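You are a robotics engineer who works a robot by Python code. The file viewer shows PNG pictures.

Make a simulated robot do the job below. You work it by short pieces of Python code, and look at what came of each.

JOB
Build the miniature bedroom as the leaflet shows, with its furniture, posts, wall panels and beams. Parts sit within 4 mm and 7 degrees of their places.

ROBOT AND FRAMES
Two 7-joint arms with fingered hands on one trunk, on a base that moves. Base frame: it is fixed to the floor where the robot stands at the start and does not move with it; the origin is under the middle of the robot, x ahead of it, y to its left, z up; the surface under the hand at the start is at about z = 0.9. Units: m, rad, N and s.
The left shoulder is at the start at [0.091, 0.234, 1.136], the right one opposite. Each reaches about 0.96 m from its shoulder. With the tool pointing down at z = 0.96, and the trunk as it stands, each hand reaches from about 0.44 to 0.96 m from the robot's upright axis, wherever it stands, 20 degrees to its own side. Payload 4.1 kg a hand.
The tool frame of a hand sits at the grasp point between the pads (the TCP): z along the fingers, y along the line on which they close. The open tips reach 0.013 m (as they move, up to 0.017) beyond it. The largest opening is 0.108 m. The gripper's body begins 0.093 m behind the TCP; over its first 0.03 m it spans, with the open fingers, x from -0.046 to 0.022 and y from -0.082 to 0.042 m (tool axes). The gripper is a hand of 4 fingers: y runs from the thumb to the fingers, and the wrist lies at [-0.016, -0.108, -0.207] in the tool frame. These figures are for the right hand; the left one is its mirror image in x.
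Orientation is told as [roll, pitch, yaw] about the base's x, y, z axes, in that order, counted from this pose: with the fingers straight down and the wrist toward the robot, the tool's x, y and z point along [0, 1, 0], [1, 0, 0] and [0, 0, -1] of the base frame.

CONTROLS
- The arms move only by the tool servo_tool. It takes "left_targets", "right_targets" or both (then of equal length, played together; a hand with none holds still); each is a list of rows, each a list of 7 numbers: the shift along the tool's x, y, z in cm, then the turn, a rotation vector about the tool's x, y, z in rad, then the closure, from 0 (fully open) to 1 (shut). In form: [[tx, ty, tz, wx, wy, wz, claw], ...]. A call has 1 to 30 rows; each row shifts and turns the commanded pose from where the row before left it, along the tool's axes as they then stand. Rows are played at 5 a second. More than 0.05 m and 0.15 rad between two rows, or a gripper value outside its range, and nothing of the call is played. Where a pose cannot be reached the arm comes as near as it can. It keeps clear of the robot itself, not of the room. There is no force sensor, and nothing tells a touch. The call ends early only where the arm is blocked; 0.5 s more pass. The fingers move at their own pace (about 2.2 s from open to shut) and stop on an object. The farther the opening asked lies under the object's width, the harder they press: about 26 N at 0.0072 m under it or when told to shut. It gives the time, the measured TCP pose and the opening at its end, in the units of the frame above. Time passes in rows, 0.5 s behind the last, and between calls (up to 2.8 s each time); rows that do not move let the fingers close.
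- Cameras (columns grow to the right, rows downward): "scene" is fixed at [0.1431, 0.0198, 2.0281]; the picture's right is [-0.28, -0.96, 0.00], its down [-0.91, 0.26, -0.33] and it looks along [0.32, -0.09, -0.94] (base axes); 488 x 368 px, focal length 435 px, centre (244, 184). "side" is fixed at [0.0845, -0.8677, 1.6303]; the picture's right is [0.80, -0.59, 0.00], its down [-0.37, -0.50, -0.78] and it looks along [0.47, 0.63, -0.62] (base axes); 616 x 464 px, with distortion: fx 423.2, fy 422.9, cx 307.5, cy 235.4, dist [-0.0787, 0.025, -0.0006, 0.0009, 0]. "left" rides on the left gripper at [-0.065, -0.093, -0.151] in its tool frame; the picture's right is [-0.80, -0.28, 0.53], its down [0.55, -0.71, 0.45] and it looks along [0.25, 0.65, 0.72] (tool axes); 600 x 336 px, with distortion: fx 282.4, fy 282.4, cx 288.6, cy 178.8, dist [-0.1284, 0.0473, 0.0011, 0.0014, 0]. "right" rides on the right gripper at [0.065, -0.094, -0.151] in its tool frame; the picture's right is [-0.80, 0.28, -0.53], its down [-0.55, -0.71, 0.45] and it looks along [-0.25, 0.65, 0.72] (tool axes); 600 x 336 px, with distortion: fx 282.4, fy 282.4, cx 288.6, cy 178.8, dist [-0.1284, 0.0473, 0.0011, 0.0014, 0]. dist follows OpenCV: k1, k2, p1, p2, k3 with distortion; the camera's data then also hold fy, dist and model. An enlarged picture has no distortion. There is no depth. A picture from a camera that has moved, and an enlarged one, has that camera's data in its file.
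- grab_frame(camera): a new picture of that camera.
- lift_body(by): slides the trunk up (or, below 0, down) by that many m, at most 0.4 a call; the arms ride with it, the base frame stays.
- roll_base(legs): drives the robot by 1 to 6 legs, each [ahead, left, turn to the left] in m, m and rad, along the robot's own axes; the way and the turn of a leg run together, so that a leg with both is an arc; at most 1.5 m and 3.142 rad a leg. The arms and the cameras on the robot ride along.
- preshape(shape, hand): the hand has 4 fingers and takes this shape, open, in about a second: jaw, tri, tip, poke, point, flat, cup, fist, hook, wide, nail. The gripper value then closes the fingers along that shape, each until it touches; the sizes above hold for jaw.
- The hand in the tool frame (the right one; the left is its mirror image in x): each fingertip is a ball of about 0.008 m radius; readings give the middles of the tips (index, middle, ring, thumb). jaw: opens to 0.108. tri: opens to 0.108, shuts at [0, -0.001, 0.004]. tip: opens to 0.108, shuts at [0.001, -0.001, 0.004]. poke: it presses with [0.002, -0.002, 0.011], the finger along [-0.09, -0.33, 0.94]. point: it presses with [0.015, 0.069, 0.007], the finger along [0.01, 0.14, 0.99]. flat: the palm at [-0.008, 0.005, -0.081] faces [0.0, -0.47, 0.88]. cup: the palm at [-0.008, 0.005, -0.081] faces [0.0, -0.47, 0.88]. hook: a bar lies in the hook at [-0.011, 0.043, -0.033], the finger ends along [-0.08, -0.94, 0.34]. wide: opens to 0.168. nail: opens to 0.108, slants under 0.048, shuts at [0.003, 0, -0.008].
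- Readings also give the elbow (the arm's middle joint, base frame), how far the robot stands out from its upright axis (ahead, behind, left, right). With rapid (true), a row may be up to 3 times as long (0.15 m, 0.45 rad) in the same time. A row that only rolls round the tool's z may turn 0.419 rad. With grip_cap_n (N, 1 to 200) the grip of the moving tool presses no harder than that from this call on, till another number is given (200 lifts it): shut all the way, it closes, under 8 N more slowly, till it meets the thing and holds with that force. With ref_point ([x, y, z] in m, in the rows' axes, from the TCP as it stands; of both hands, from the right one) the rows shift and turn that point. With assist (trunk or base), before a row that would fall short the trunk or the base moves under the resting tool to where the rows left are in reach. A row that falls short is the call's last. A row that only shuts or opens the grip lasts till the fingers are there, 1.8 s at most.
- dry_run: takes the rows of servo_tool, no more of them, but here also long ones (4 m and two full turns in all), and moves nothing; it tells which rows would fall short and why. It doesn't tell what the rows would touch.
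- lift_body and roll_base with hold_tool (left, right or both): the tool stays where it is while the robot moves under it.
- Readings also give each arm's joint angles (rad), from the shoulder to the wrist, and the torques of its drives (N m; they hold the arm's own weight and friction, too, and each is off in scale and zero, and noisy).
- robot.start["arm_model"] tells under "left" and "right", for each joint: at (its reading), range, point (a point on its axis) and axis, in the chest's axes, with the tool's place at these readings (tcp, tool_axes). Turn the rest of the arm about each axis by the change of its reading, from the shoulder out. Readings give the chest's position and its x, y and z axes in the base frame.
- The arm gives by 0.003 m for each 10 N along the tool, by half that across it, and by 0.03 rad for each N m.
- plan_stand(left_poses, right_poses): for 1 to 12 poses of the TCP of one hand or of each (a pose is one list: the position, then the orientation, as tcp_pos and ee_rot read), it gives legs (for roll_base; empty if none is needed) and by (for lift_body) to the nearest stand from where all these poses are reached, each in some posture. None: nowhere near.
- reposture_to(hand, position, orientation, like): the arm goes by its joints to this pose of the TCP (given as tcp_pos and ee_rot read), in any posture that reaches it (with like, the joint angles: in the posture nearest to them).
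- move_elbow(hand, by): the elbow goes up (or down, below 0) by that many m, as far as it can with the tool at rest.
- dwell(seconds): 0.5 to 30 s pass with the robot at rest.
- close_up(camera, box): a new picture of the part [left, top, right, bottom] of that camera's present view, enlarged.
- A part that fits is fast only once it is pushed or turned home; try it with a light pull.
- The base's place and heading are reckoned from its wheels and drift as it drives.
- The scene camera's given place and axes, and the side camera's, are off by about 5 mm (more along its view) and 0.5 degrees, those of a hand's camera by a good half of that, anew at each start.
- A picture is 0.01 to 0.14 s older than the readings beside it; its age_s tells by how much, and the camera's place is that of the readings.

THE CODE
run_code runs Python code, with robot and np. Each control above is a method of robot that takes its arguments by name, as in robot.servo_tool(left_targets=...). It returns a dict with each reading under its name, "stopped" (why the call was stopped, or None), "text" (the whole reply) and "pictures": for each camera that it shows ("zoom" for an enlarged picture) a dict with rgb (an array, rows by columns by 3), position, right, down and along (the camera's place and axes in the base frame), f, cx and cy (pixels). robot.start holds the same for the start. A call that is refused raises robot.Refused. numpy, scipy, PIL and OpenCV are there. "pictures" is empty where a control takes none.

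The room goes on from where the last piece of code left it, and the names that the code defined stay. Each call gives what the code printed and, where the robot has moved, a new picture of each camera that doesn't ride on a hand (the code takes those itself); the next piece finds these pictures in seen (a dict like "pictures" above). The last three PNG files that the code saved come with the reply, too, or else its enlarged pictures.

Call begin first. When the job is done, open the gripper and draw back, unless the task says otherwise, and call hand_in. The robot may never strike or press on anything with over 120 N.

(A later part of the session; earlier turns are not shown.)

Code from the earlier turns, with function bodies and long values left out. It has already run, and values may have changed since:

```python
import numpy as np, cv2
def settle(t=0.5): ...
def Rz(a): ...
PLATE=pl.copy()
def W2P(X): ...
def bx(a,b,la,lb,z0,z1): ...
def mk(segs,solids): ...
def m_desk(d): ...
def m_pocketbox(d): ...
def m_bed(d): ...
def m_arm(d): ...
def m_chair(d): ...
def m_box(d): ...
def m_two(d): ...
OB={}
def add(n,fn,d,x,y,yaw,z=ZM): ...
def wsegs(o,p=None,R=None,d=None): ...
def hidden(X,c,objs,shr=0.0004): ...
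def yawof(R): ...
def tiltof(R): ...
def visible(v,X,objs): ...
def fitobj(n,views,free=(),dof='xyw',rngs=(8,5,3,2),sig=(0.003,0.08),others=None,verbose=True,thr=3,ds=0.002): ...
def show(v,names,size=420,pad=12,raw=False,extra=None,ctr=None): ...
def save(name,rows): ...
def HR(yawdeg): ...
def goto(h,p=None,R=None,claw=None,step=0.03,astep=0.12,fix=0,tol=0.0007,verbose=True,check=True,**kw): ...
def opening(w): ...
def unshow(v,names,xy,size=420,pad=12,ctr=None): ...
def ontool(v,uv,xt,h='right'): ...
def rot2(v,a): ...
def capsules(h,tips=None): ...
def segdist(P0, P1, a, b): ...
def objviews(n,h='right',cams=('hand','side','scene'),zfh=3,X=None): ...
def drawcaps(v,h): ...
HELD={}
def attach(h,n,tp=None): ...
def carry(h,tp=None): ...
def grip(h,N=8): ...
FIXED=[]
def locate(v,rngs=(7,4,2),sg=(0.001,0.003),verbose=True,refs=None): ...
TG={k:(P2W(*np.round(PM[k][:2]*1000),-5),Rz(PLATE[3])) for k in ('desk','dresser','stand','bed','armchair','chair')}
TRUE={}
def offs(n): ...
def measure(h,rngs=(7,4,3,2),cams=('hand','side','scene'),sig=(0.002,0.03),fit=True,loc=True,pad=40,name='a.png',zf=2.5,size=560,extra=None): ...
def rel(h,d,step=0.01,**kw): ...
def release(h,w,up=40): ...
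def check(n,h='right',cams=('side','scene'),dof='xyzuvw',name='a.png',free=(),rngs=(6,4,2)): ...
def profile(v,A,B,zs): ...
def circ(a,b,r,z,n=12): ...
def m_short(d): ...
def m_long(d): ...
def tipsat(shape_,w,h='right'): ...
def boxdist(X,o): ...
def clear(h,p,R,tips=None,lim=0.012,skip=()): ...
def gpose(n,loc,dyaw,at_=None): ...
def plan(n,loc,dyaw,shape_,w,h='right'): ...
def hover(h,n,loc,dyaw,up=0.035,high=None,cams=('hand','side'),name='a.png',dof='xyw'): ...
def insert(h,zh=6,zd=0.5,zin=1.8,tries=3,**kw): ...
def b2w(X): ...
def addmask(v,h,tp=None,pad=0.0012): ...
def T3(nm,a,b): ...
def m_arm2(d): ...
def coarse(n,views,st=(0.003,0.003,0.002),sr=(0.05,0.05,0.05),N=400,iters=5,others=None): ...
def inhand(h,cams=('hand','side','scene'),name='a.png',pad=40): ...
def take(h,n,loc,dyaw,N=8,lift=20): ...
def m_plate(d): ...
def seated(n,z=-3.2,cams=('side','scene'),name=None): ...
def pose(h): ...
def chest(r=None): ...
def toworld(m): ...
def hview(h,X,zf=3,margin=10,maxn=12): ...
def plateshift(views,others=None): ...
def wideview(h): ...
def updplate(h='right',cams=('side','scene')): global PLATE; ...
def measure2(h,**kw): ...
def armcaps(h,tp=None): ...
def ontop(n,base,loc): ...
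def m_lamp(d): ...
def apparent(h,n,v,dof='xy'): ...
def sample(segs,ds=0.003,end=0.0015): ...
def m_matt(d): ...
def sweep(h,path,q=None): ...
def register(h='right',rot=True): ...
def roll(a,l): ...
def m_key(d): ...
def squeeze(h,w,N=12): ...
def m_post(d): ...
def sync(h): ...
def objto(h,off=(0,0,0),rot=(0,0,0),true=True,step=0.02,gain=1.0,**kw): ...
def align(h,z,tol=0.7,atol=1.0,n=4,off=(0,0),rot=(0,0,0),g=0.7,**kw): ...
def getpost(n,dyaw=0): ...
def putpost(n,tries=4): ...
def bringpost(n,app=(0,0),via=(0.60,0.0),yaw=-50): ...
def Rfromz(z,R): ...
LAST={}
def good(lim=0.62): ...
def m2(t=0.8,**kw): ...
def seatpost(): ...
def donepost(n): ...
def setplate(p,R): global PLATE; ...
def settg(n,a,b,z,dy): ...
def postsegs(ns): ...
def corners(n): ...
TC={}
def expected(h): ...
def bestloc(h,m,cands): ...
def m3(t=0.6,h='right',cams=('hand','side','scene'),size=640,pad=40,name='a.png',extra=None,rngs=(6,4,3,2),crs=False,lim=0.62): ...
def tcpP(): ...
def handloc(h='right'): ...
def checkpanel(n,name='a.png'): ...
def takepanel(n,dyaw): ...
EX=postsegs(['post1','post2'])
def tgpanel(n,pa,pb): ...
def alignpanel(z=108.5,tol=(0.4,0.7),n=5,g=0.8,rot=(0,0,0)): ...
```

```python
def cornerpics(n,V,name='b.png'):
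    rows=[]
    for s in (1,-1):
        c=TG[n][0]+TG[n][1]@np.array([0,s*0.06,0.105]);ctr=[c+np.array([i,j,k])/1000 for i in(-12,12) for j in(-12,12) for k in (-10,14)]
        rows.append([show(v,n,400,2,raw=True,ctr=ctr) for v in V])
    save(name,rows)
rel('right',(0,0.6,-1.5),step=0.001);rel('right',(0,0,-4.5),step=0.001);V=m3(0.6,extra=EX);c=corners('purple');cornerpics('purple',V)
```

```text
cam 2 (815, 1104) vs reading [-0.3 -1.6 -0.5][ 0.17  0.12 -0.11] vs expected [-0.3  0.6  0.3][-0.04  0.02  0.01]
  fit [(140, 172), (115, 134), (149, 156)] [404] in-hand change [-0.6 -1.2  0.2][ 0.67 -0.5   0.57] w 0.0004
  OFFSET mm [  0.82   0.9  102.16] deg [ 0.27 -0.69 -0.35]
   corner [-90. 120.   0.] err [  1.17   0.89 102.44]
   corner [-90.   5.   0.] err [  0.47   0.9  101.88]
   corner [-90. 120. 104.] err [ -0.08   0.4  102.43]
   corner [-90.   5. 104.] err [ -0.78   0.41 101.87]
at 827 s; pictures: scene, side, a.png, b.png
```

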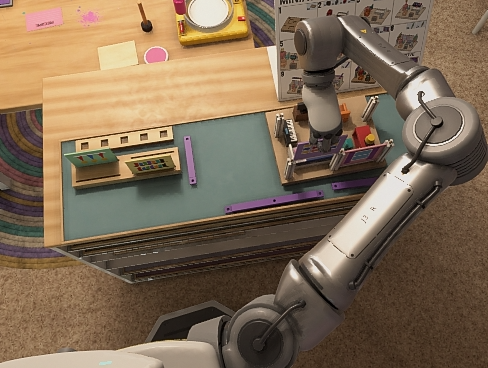

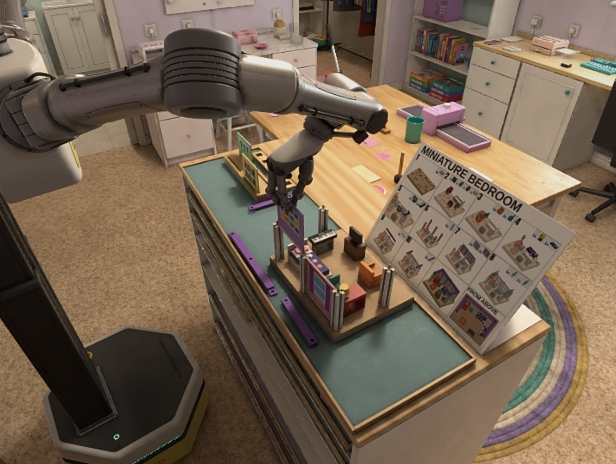

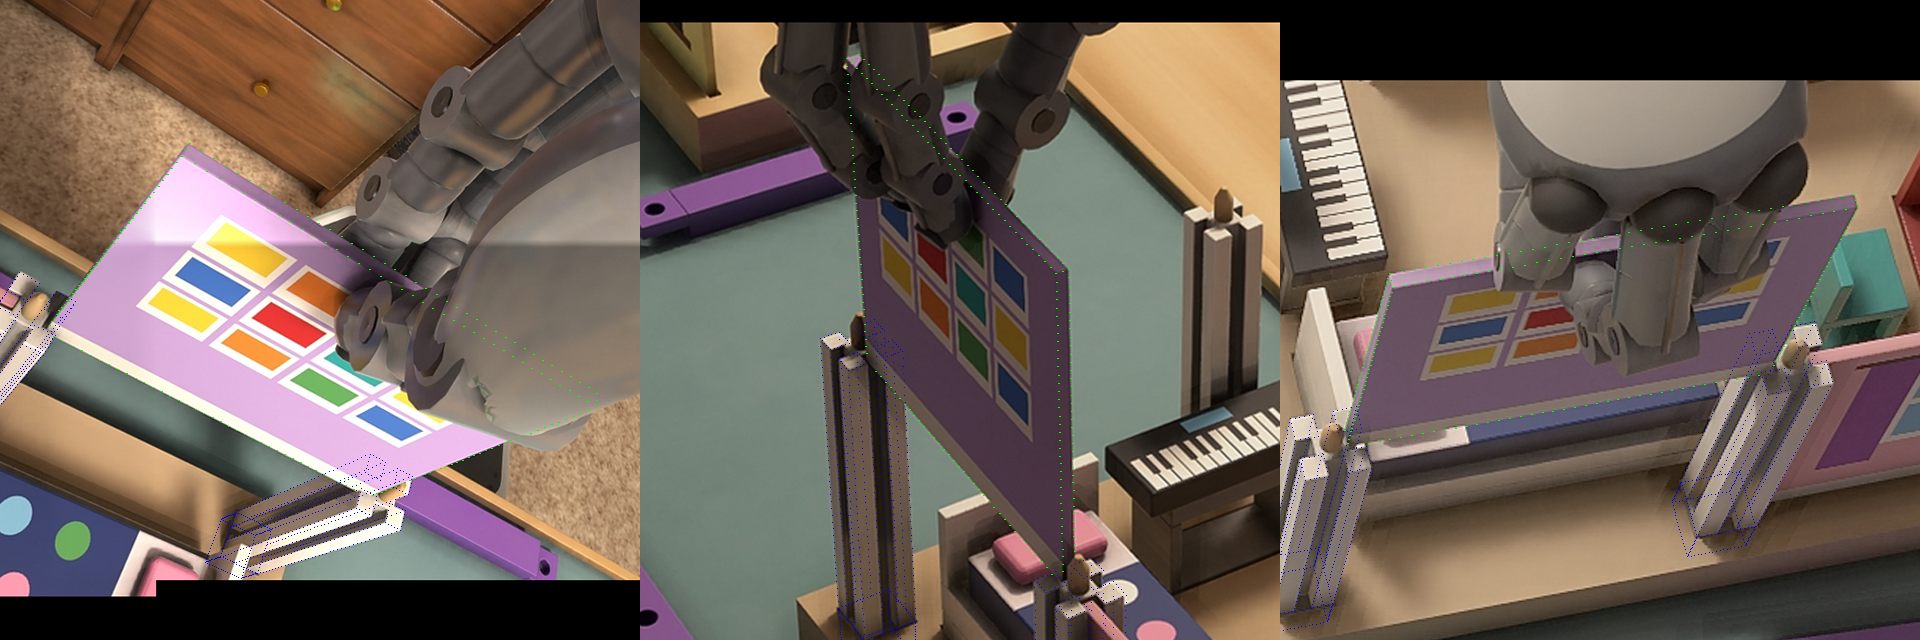

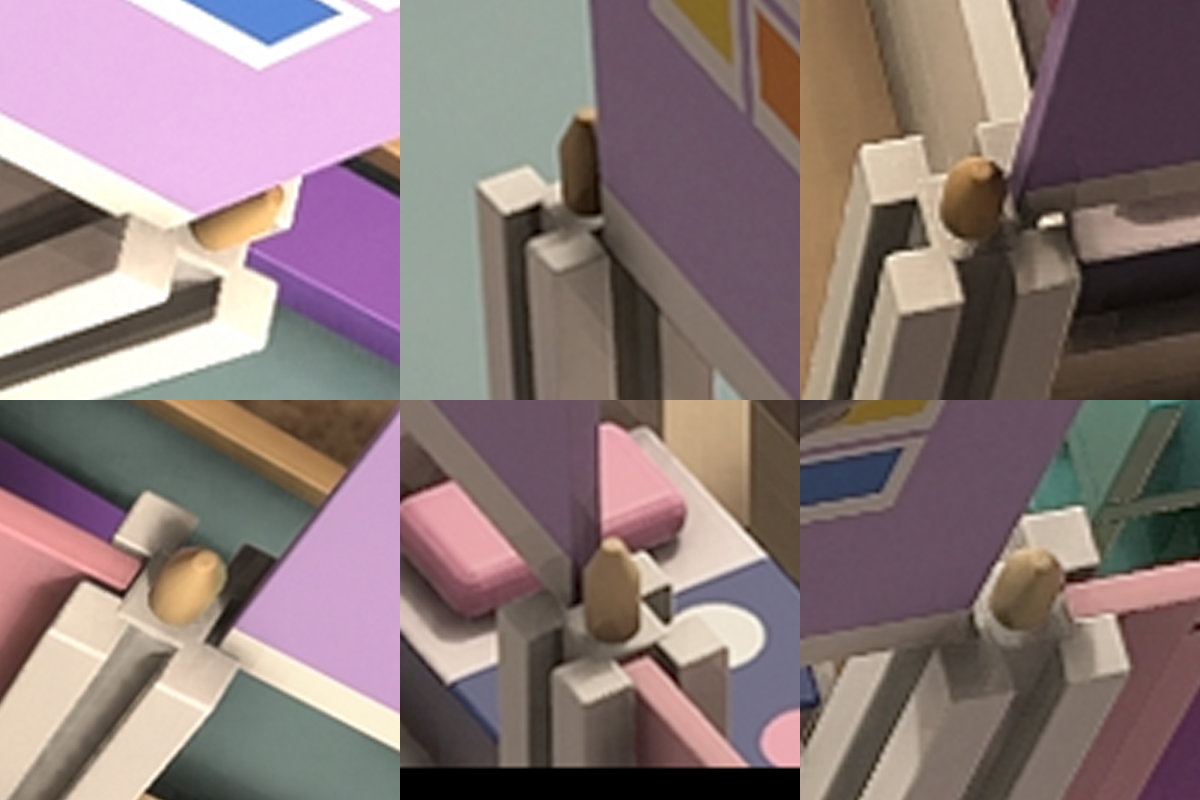

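```python
def slidepanel():
    n=HELD['right'][0];ax=0 if n in('pink','purple') else 1
    objto('right',(0,0,91),step=0.002,gain=0.5);V=m3(extra=EX,name=None);c=corners(n);e,a=offs(n);assert e[2]<93
    o=OB[n];g=o['R'].T@(TRUE['right'][0]-o['p']);goal=W2P(TG[n][0]+TG[n][1]@g);print('grip',(g*1000).round(2),'goal',goal.round(2));LAST['goal']=goal
    for z in (65,36,7):
        P=tcpP();d=np.clip(goal[:2]-P[:2],-1.2,1.2)*0.7;rel('right',(d[0],d[1],goal[2]+z-P[2]),step=0.004);settle(0.5);v=handloc()
        carry('right',TRUE['right']);P=tcpP()
        if abs(P[2]-goal[2]-z)>2.5 or np.abs(P[:2]-goal[:2]).max()>3: print('check');break
    V=[v]+objviews(n,'right',('side','scene'));save('a.png',[[show(v,n,640,40) for v in V]]);return V
V=slidepanel()
```

```text
cam 1 (649, 985) vs reading [-0.8 -1.4 -0.3][-0.08 -0.11  0.03] vs expected [-0.4 -0.5 -1. ][ 0.17  0.14 -0.06]
  fit [(138, 156), (77, 116), (137, 144)] [351, 351, 352] in-hand change [-2.  -0.7 -1.4][-0.2  -1.31  0.77] w 0.0023
  OFFSET mm [ 0.66  2.09 91.34] deg [ 1.52 -0.01 -1.13]
   corner [-90. 120.   0.] err [ 1.79  2.06 92.86]
   corner [-90.   5.   0.] err [-0.48  2.13 89.82]
   corner [-90. 120. 104.] err [ 1.74 -0.7  92.82]
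   corner [-90.   5. 104.] err [-0.52 -0.63 89.78]
grip [-2.12 -0.21 96.14] goal [-92.17  62.17  96.14]
  cam (700, 970) vs expected [ 0.2 -0.4  0.4][ 0.08 -0.17  0.01] TCP [-91.79  61.7  161.57]
  cam (559, 855) vs expected [0.7 0.7 0.4][-0.03  0.21 -0.05] TCP [-91.45  62.77 132.53]
  cam (551, 774) vs expected [-0.7 -0.2 -0.5][ 0.    0.04 -0.06] TCP [-92.59  62.07 102.65]
at 837 s; pictures: scene, side, a.png
```

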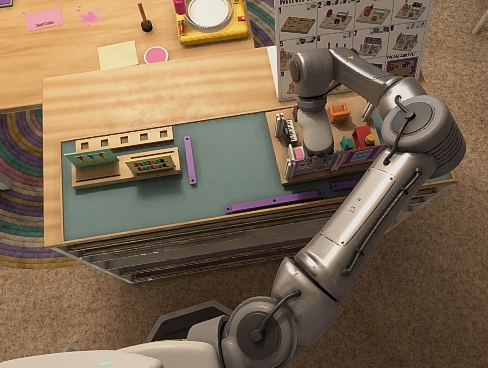

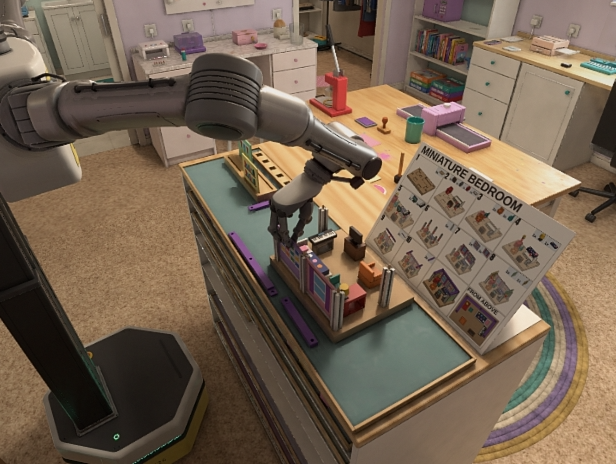

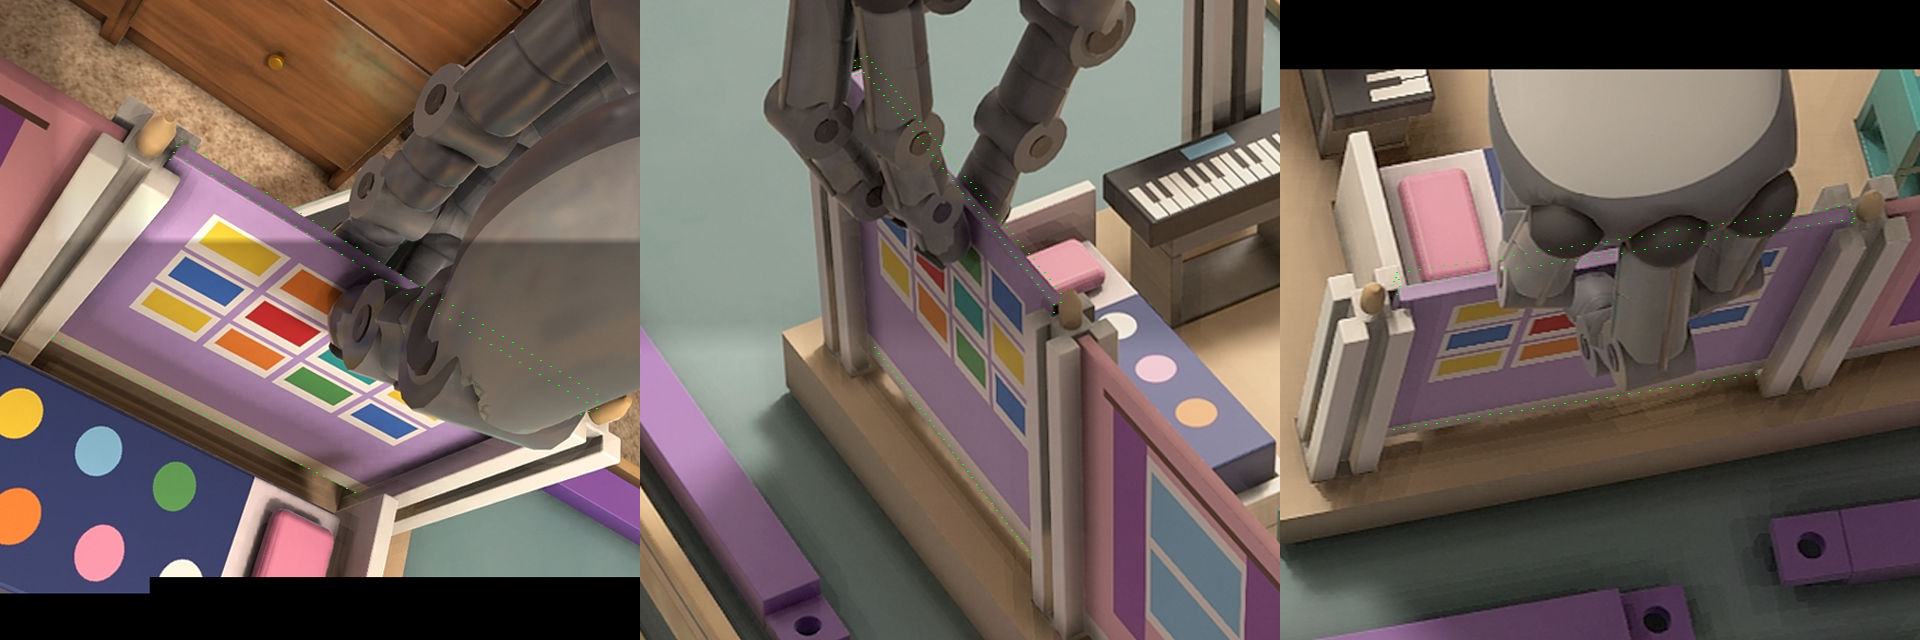

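```python
def homepanel():
    n=HELD['right'][0];P=tcpP();goal=LAST['goal'];d=np.clip(goal[:2]-P[:2],-1,1)*0.6
    rel('right',(d[0],d[1],goal[2]-0.7-P[2]),step=0.002);settle(0.6);v=handloc()
    release('right',16,0);rel('right',(0,0,15),step=0.005);rel('right',(0,0,75),step=0.02);TC.pop('right',None)
homepanel()
goto('right',[0.60,0.05,1.13],HR(-95));goto('right',[0.615,0.14,1.13],HR(-7.2))
V=updplate();V=checkpanel('purple')
```

```text
cam (545, 767) vs expected [0.5 0.2 2.2][ 0.09 -0.09 -0.03] TCP [-91.89  62.39  97.62]
open 0.0166
right [0.5986 0.0515 1.1292] yaw -94.8 err [-1.4  1.5 -0.8][-0.19 -0.16  0.18] w 0.0166 q [ 1.88  0.76 -1.87  1.62 -1.41  1.73 -0.4 ]
right [0.6139 0.1411 1.1297] yaw -6.9 err [-1.1  1.1 -0.3][0.01 0.11 0.27] w 0.0166 q [ 1.93  0.87 -1.8   1.95 -1.93  1.15 -1.41]
plate [ 0.5699 -0.3322  0.9323] P [-0.05  0.01  0.  ] yaw -5.51 rel 0.01 tilt [0. 0.] {} [(81, 84), (54, 55)]
purple [-0.27 -0.17  0.  ] [-0.19 -0.05  0.17] [(106, 109), (39, 39)]
at 850 s; pictures: scene, side, a.png
```

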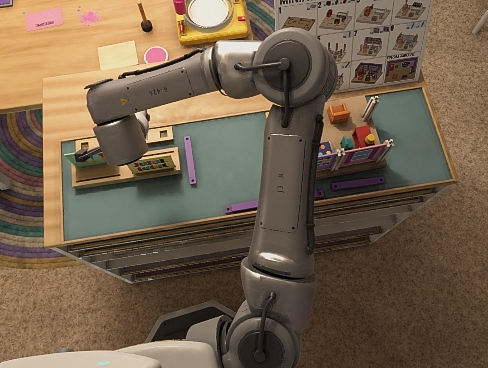

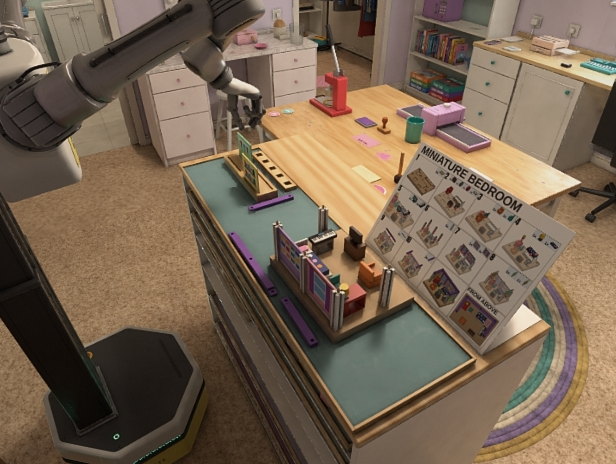

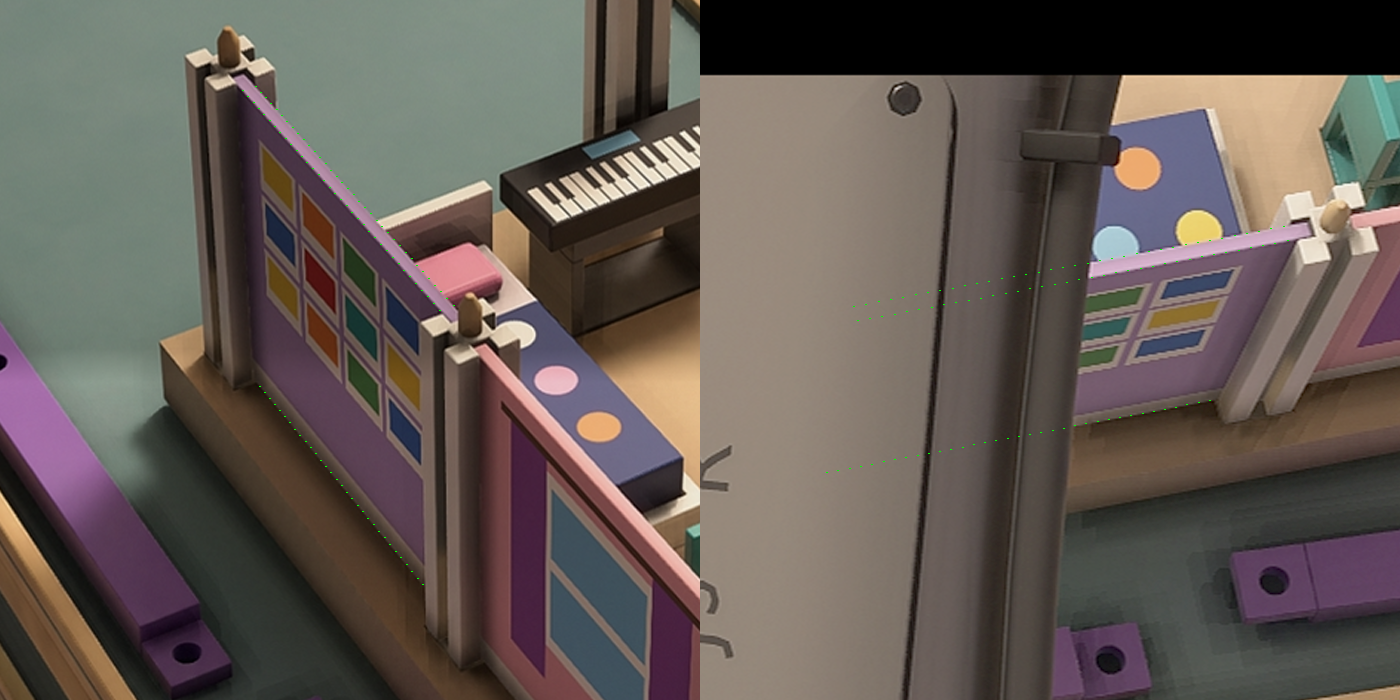

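```python
FIXED.append('purple')
for n in ['yellow','green']: plan(n,(0,0,96),0,'tri',18)
for n in ['yellow','green']:
    p,R=gpose(n,(0,0,96),0,TG[n]);print(n,clear('right',p,R,tipsat('tri',18,'right'),lim=0.03,skip=[n]))
    sweep('right',[([0.58,-0.08,1.19],-60),(p+[0,0,0.14],-95.5),(p,-95.5)])
V=hover('right','yellow',(0,0,97),0,up=0.035,high=1.10,cams=('hand','side','scene'),dof='xyw')
```

```text
pick  [0.6124 0.1403 1.0086] -7.2 {'yellow': (4.9, 't3')}
place [ 0.5305 -0.454   1.0283] -95.5 {}
pick  [0.6755 0.2839 1.0084] -7.2 {'green': (4.5, 't3')}
place [ 0.5545 -0.2052  1.0283] -95.5 {}
yellow {'post4': (27.7, 'r2'), 'lamp': (16.3, 't3')}
[0.58, -0.08, 1.19] -60 [ 2.02  1.24 -1.93  1.98 -1.73  1.54 -1.05]
[ 0.5305 -0.454   1.1683] -95.5 [ 1.91  1.73 -2.11  1.49 -1.85  1.46 -1.4 ]
[ 0.5305 -0.454   1.0283] -95.5 [ 1.64  1.58 -2.19  1.46 -1.84  1.16 -1.18]
green {'post1': (27.1, 'r2')}
[0.58, -0.08, 1.19] -60 [ 2.02  1.24 -1.93  1.98 -1.73  1.54 -1.05]
[ 0.5545 -0.2052  1.1683] -95.5 [ 1.96  1.39 -2.03  1.82 -1.65  1.68 -0.8 ]
[ 0.5545 -0.2052  1.0283] -95.5 [ 1.7   1.25 -2.08  1.8  -1.77  1.46 -0.61]
right [0.6108 0.1393 1.0996] yaw -6.9 err [-1.7 -1.  -0.4][0.01 0.11 0.31] w 0.0166 q [ 1.88  0.84 -1.81  1.96 -2.    1.14 -1.35]
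right [0.6127 0.1394 1.0445] yaw -7.0 err [ 0.2 -0.9 -0.1][0.01 0.11 0.19] w 0.0166 q [ 1.79  0.78 -1.85  1.95 -2.13  1.13 -1.26]
yellow [0.6124 0.1406 0.9126] P [ -3.06 474.77 -19.72] yaw -6.99 rel -1.47 tilt [-0.14  0.07] {} [(91, 112), (112, 147), (49, 49)]
  moved [-0.   0.3  0. ]
at 852 s; pictures: scene, side, a.png
```

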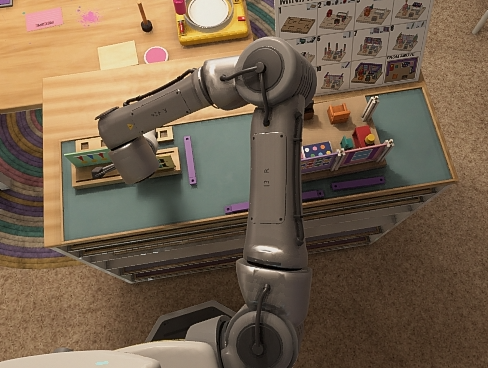

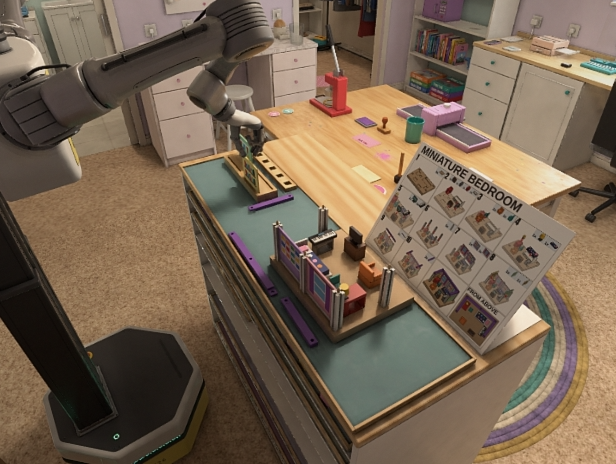

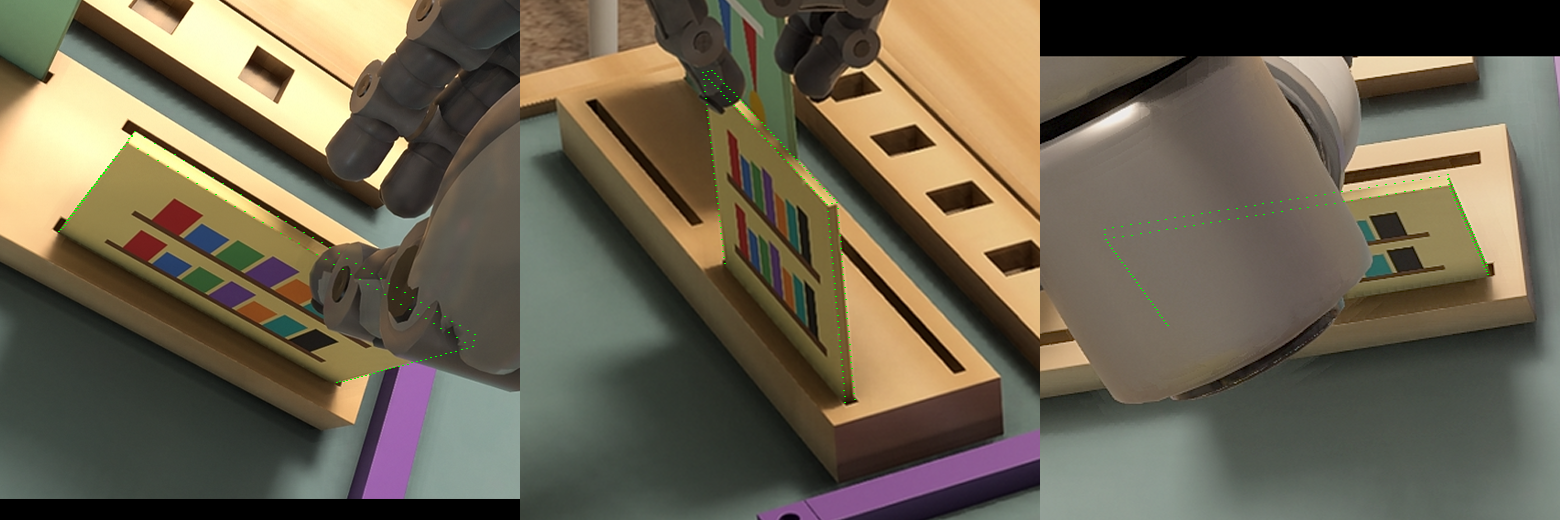

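```python
def fitposts(ns):
  for n in ns:
    Vp=objviews(n,'right',('side','scene'));old=(OB[n]['p'].copy(),OB[n]['R'].copy());fitobj(n,Vp,dof='xyzuvw',rngs=(4,3,2),sig=(0.001,0.02),verbose=False);e,a=offs(n);print(n,e.round(2),a.round(2),LAST['st'],'top',((OB[n]['p']+OB[n]['R']@[0,0,0.1234]-TG[n][0]-[0,0,0.1234])@Rz(PLATE[3])*1000).round(2))
    if min(s[0] for s in LAST['st'])<60: OB[n]['p'],OB[n]['R']=old;print('   kept old')
fitposts(['post3','post4']);tgpanel('yellow','post3','post4')
V=takepanel('yellow',0)
```

```text
post3 [ 0.13 -0.21  0.02] [-0.04 -0.03 -0.09] [(291, 293), (323, 337)] top [ 0.08 -0.14  0.02]
post4 [ 0.16 -0.42 -0.02] [-0.03 -0.01  0.27] [(293, 296), (229, 240)] top [ 0.13 -0.35 -0.02]
TG [ -27.4  -125.24    0.  ] -89.9
right [0.6117 0.1416 1.0096] yaw -7.0 err [-0.7  1.  -0. ][ 0.01  0.11 -0.06] w 0.0166 q [ 1.73  0.74 -1.86  1.92 -2.2   1.13 -1.22]
w 0.0063 [[8.6, 9.9, 3.1], [-9.5, 8.8, 4.3], [-27.1, -4.7, -69.3], [1.0, -8.3, 1.5]]
w 0.0029 [[9.2, 7.4, 4.6], [-8.2, 7.5, 4.3], [-27.0, -4.1, -71.6], [1.1, -8.0, 3.6]]
0.0048 [[0.0084, 0.0091, 0.0028], [-0.0095, 0.0068, 0.0032], [-0.027, -0.0041, -0.0716], [0.0007, -0.0077, 0.0023]]
  coarse [-3.   2.6 -0.4][ 0.14  2.23 -5.23]
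yellow [0.61   0.1424 0.9473] P [ -5.63 476.26  14.95] yaw -12.39 rel -6.88 tilt [2.09 0.25] {} [(144, 170), (170, 206), (32, 66)]
  rel [ 1.1814 -3.7552 98.5185]
at 863 s; pictures: scene, side, a.png
```

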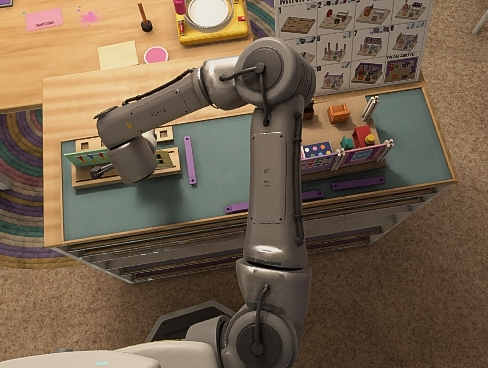

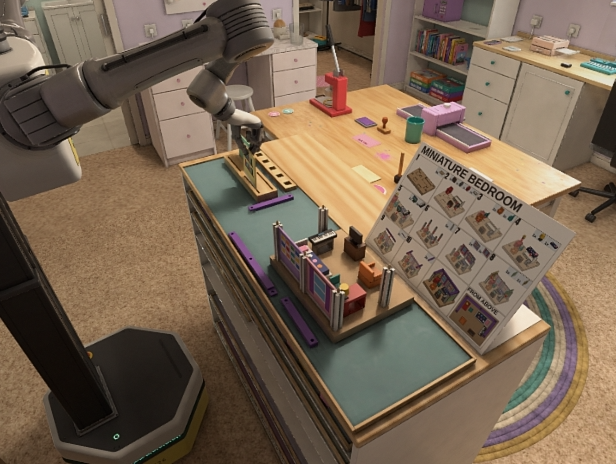

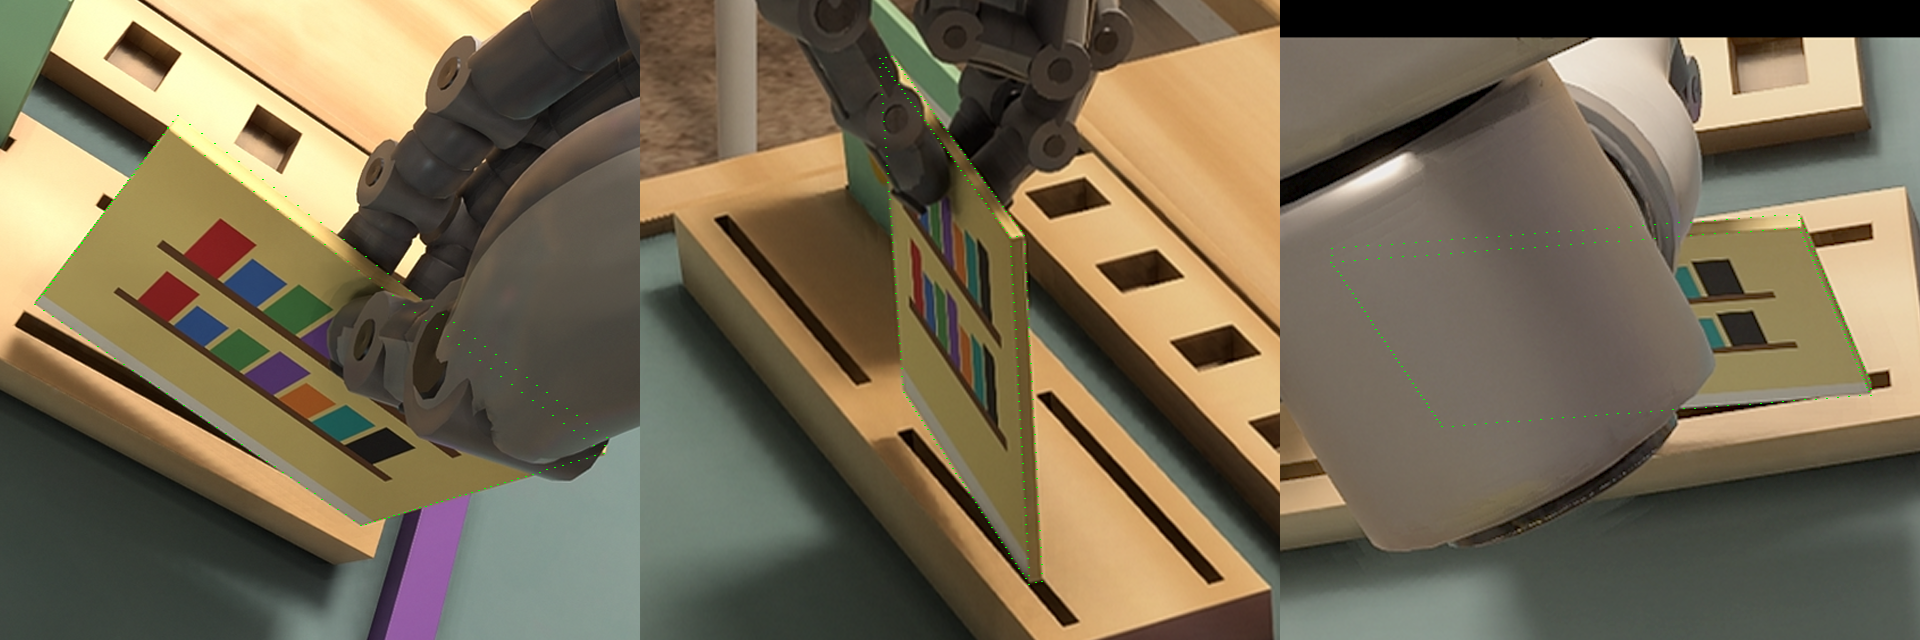

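```python
rel('right',(0,0,135),step=0.02)
goto('right',[0.58,-0.08,1.19],HR(-60),astep=0.1)
objto('right',(0,0,142),true=False,step=0.025,astep=0.1)
EX=postsegs(['post3','post4']);TC.pop('right',None)
V=m3(1.0,extra=EX,pad=60,crs=True,name=None);c=corners('yellow')
objto('right',(0,0,120),step=0.005);V=m3(1.0,extra=EX);c=corners('yellow')
```

```text
right [ 0.5825 -0.0803  1.1897] yaw -59.7 err [ 2.5 -0.3 -0.3][-0.15  0.38  0.3 ] w 0.0046 q [ 2.04  1.24 -1.94  1.99 -1.73  1.54 -1.05]
right [ 0.5308 -0.4553  1.1731] yaw -90.0 err [ 2.  -0.7  0.2][-0.26 -0.22 -0.03] w 0.0051 q [ 1.96  1.78 -2.12  1.56 -1.92  1.44 -1.44]
  cam 0 (627, 740) vs reading [ 0.1 -0.8 -0.1][ 0.11 -0.06  0.28] vs expected [ 0.1 -0.8 -0.1][ 0.11 -0.06  0.28]
  fit [(177, 182), (109, 141), (139, 139)] [425, 425] in-hand change [-0.3 -0.9 -1.2][0.37 0.18 1.43] w 0.0054
  OFFSET mm [  2.63  -0.48 143.22] deg [ 0.28 -0.48 -1.17]
   corner [  30. -125.    0.] err [  2.61  -1.66 143.7 ]
   corner [ -85. -125.    0.] err [  2.64   0.69 142.74]
   corner [  30. -125.  104.] err [  1.73  -2.15 143.69]
   corner [ -85. -125.  104.] err [  1.76   0.2  142.73]
  cam 0 (607, 749) vs reading [-0.3 -0.7 -0.3][ 0.03 -0.14  0.1 ] vs expected [0.7 0.2 0.6][0.36 0.16 0.27]
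  fit [(163, 178), (126, 142), (136, 138)] [425] in-hand change [-0.2  0.6 -0.1][-0.31 -0.14  0.13] w 0.0052
  OFFSET mm [  0.21   0.31 120.72] deg [0.02 0.29 0.13]
   corner [  30. -125.    0.] err [  0.21   0.44 120.43]
   corner [ -85. -125.    0.] err [  0.21   0.17 121.01]
   corner [  30. -125.  104.] err [  0.74   0.41 120.43]
   corner [ -85. -125.  104.] err [  0.74   0.15 121.01]
at 875 s; pictures: scene, side, a.png
```

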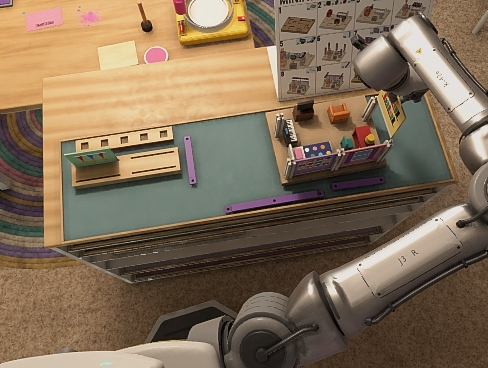

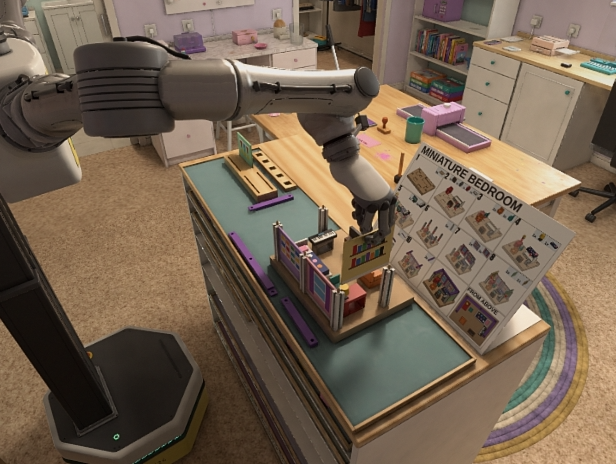

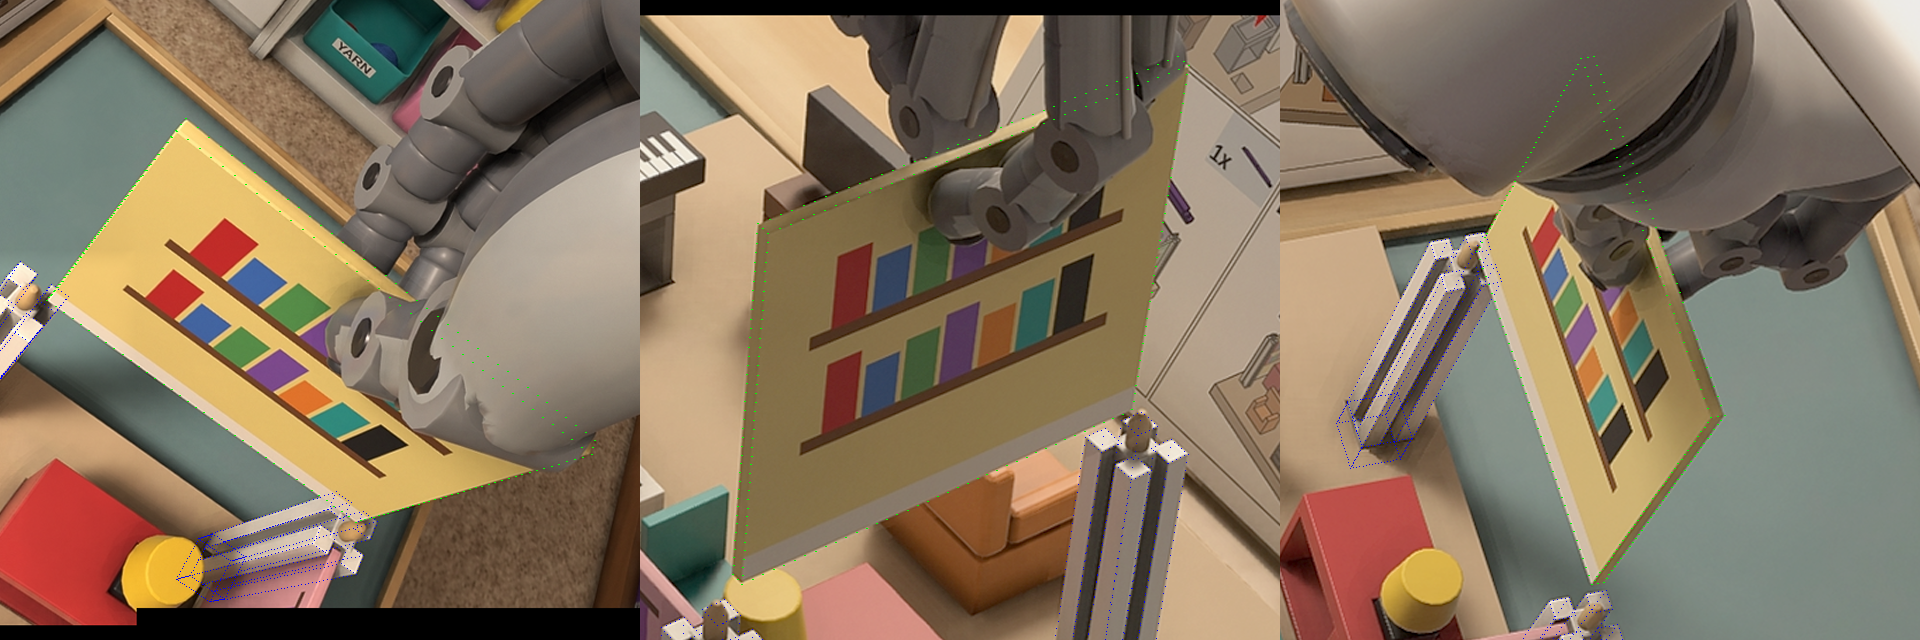

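```python
def enterpanel():
    n=HELD['right'][0];ax=0 if n in('pink','purple') else 1
    V=alignpanel(n=4,tol=(0.45,0.8),g=0.6);c=corners(n)
    if np.abs(c[:2,ax]).max()<0.45 and np.abs(c[:2,1-ax]).max()<0.8:
        m=c[:2].mean(0);rel('right',(-m[0]*0.6,-m[1]*0.6,-1.5),step=0.001);rel('right',(0,0,102.3-m[2]+1.5),step=0.001);V=m3(0.6,extra=EX);c=corners(n)
    cornerpics(n,V);return V
V=enterpanel()
```

```text
cam 0 (563, 725) vs reading [ 0.2 -0.7  0.4][ 0.07 -0.21  0.12] vs expected [-0.6 -0.   0.5][0.06 0.16 0.11]
  fit [(158, 177), (125, 136), (137, 138)] [420] in-hand change [-1.2 -0.6  0.3][ 0.33 -0.68  0.24] w 0.0048
  OFFSET mm [ -2.05   0.54 108.76] deg [ 0.3   0.99 -0.1 ]
   corner [  30. -125.    0.] err [ -2.06   0.44 107.77]
   corner [ -85. -125.    0.] err [ -2.05   0.64 109.76]
   corner [  30. -125.  104.] err [ -0.26  -0.11 107.75]
   corner [ -85. -125.  104.] err [ -0.24   0.1  109.74]
  cam 2 (548, 715) vs reading [-0.6 -1.3 -0.2][ 0.11 -0.07  0.04] vs expected [ 0.7  0.3 -0.4][ 0.01 -0.1  -0.06]
  fit [(137, 177), (130, 140), (130, 133)] [397] in-hand change [-0.4 -0.5  0.1][ 0.28 -0.23 -0.76] w 0.0044
  OFFSET mm [ -0.42   0.97 108.04] deg [0.38 0.59 0.65]
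   corner [  30. -125.    0.] err [ -0.42   1.63 107.45]
   corner [ -85. -125.    0.] err [ -0.41   0.32 108.63]
   corner [  30. -125.  104.] err [  0.65   0.95 107.44]
   corner [ -85. -125.  104.] err [  0.67  -0.37 108.62]
  cam 0 (540, 712) vs reading [-0.6 -1.3  0. ][ 0.16 -0.08  0.15] vs expected [-0.2  0.2 -0.3][-0.31  0.02 -0.06]
  fit [(174, 176), (161, 169), (126, 129)] [461] in-hand change [ 0.  -0.1  0.1][ 0.02 -0.02  0.07] w 0.0044
  OFFSET mm [ -0.33   0.08 108.11] deg [-0.14  0.25  0.13]
   corner [  30. -125.    0.] err [ -0.33   0.21 107.86]
   corner [ -85. -125.    0.] err [ -0.33  -0.05 108.36]
   corner [  30. -125.  104.] err [  0.12   0.46 107.86]
   corner [ -85. -125.  104.] err [  0.12   0.2  108.36]
ALIGNED
   corner [  30. -125.    0.] err [ -0.33   0.21 107.86]
   corner [ -85. -125.    0.] err [ -0.33  -0.05 108.36]
   corner [  30. -125.  104.] err [  0.12   0.46 107.86]
   corner [ -85. -125.  104.] err [  0.12   0.2  108.36]
  cam 0 (537, 702) vs reading [-0.6 -0.3  0.5][ 0.06 -0.09  0.15] vs expected [-0.6 -0.8  0.7][-0.05 -0.   -0.  ]
  fit [(166, 168), (132, 141), (122, 124)] [420] in-hand change [ 1.9 -0.5  0.1][ 0.39  1.15 -0.75] w 0.004
  OFFSET mm [  1.17  -0.14 102.85] deg [ 0.31 -0.82  0.94]
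   corner [  30. -125.    0.] err [  1.15   0.8  103.67]
   corner [ -85. -125.    0.] err [  1.18  -1.08 102.03]
   corner [  30. -125.  104.] err [ -0.33   0.22 103.66]
   corner [ -85. -125.  104.] err [ -0.3   -1.66 102.02]
at 883 s; pictures: scene, side, a.png, b.png
```

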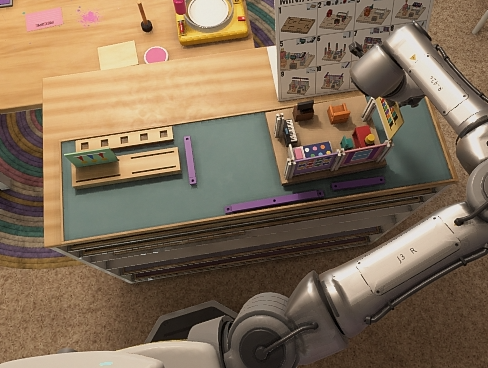

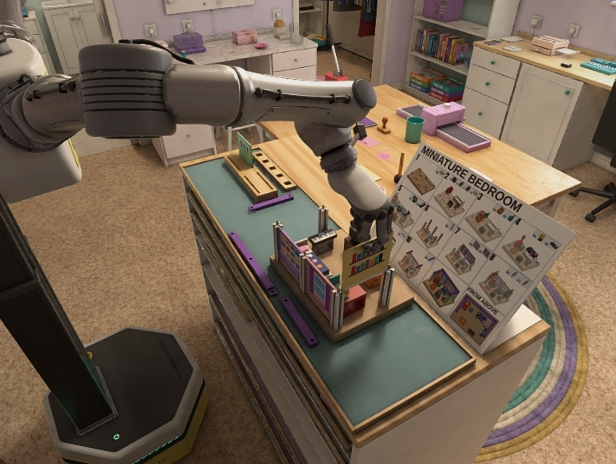

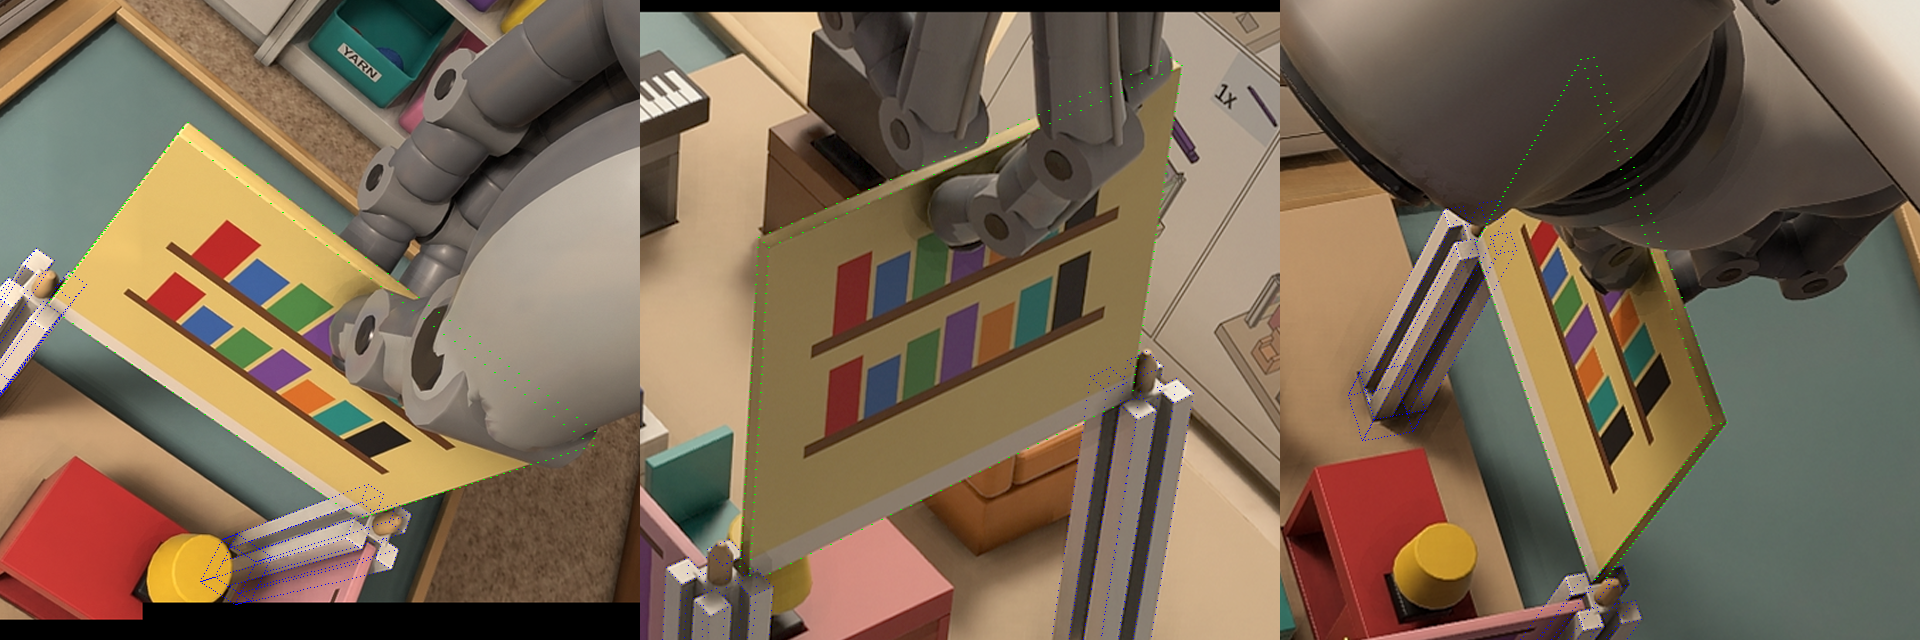

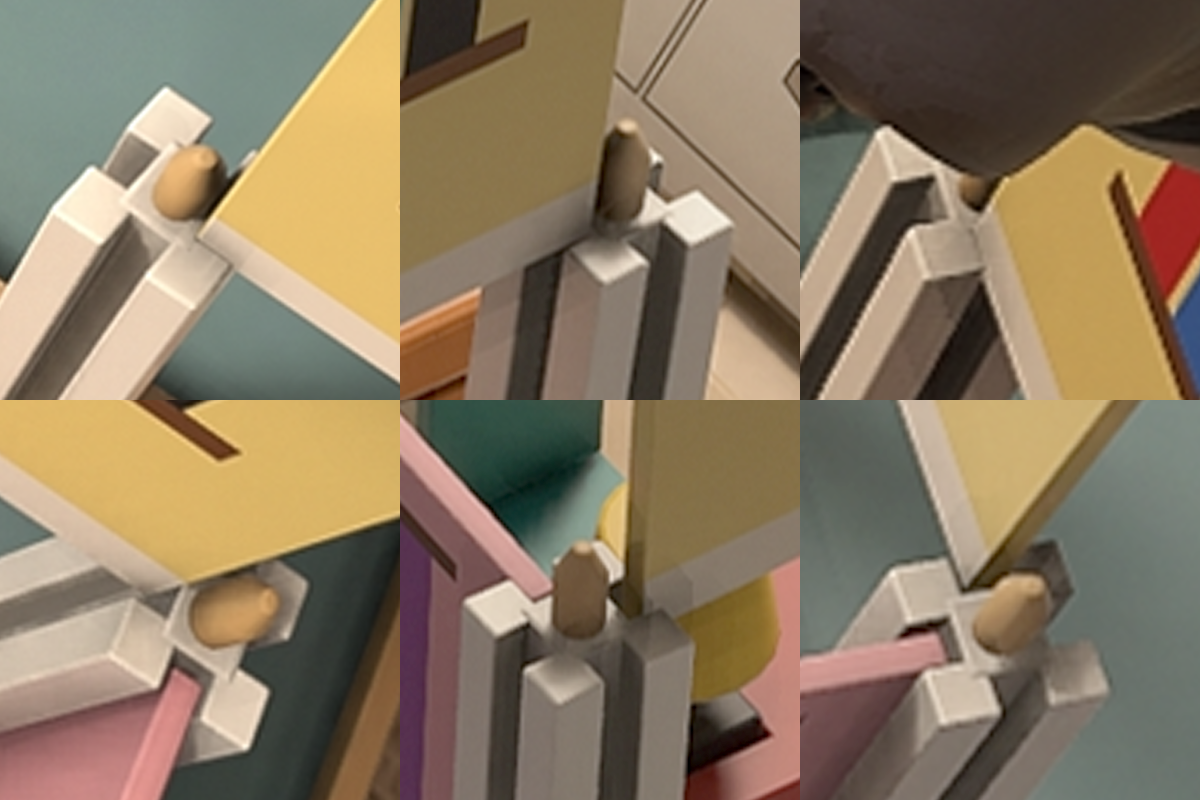

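```python
objto('right',(0,0,99),step=0.001,gain=0.6);V=m3(0.6,extra=EX);c=corners('yellow');cornerpics('yellow',V)
```

```text
cam 1 (538, 698) vs reading [ 1.  -0.9  0.3][ 0.06 -0.13  0.05] vs expected [-0.1  0.5 -0.7][ 0.14 -0.44  0.06]
  fit [(155, 166), (121, 130), (118, 120)] [394] in-hand change [-0.6  0.3 -0.2][-0.21 -0.37  0.43] w 0.0041
  OFFSET mm [ 0.4   0.43 98.49] deg [ 0.06 -0.43 -0.01]
   corner [  30. -125.    0.] err [ 0.39  0.42 98.92]
   corner [ -85. -125.    0.] err [ 0.4   0.44 98.06]
   corner [  30. -125.  104.] err [-0.38  0.31 98.91]
   corner [ -85. -125.  104.] err [-0.37  0.33 98.06]
at 885 s; pictures: scene, side, a.png, b.png
```

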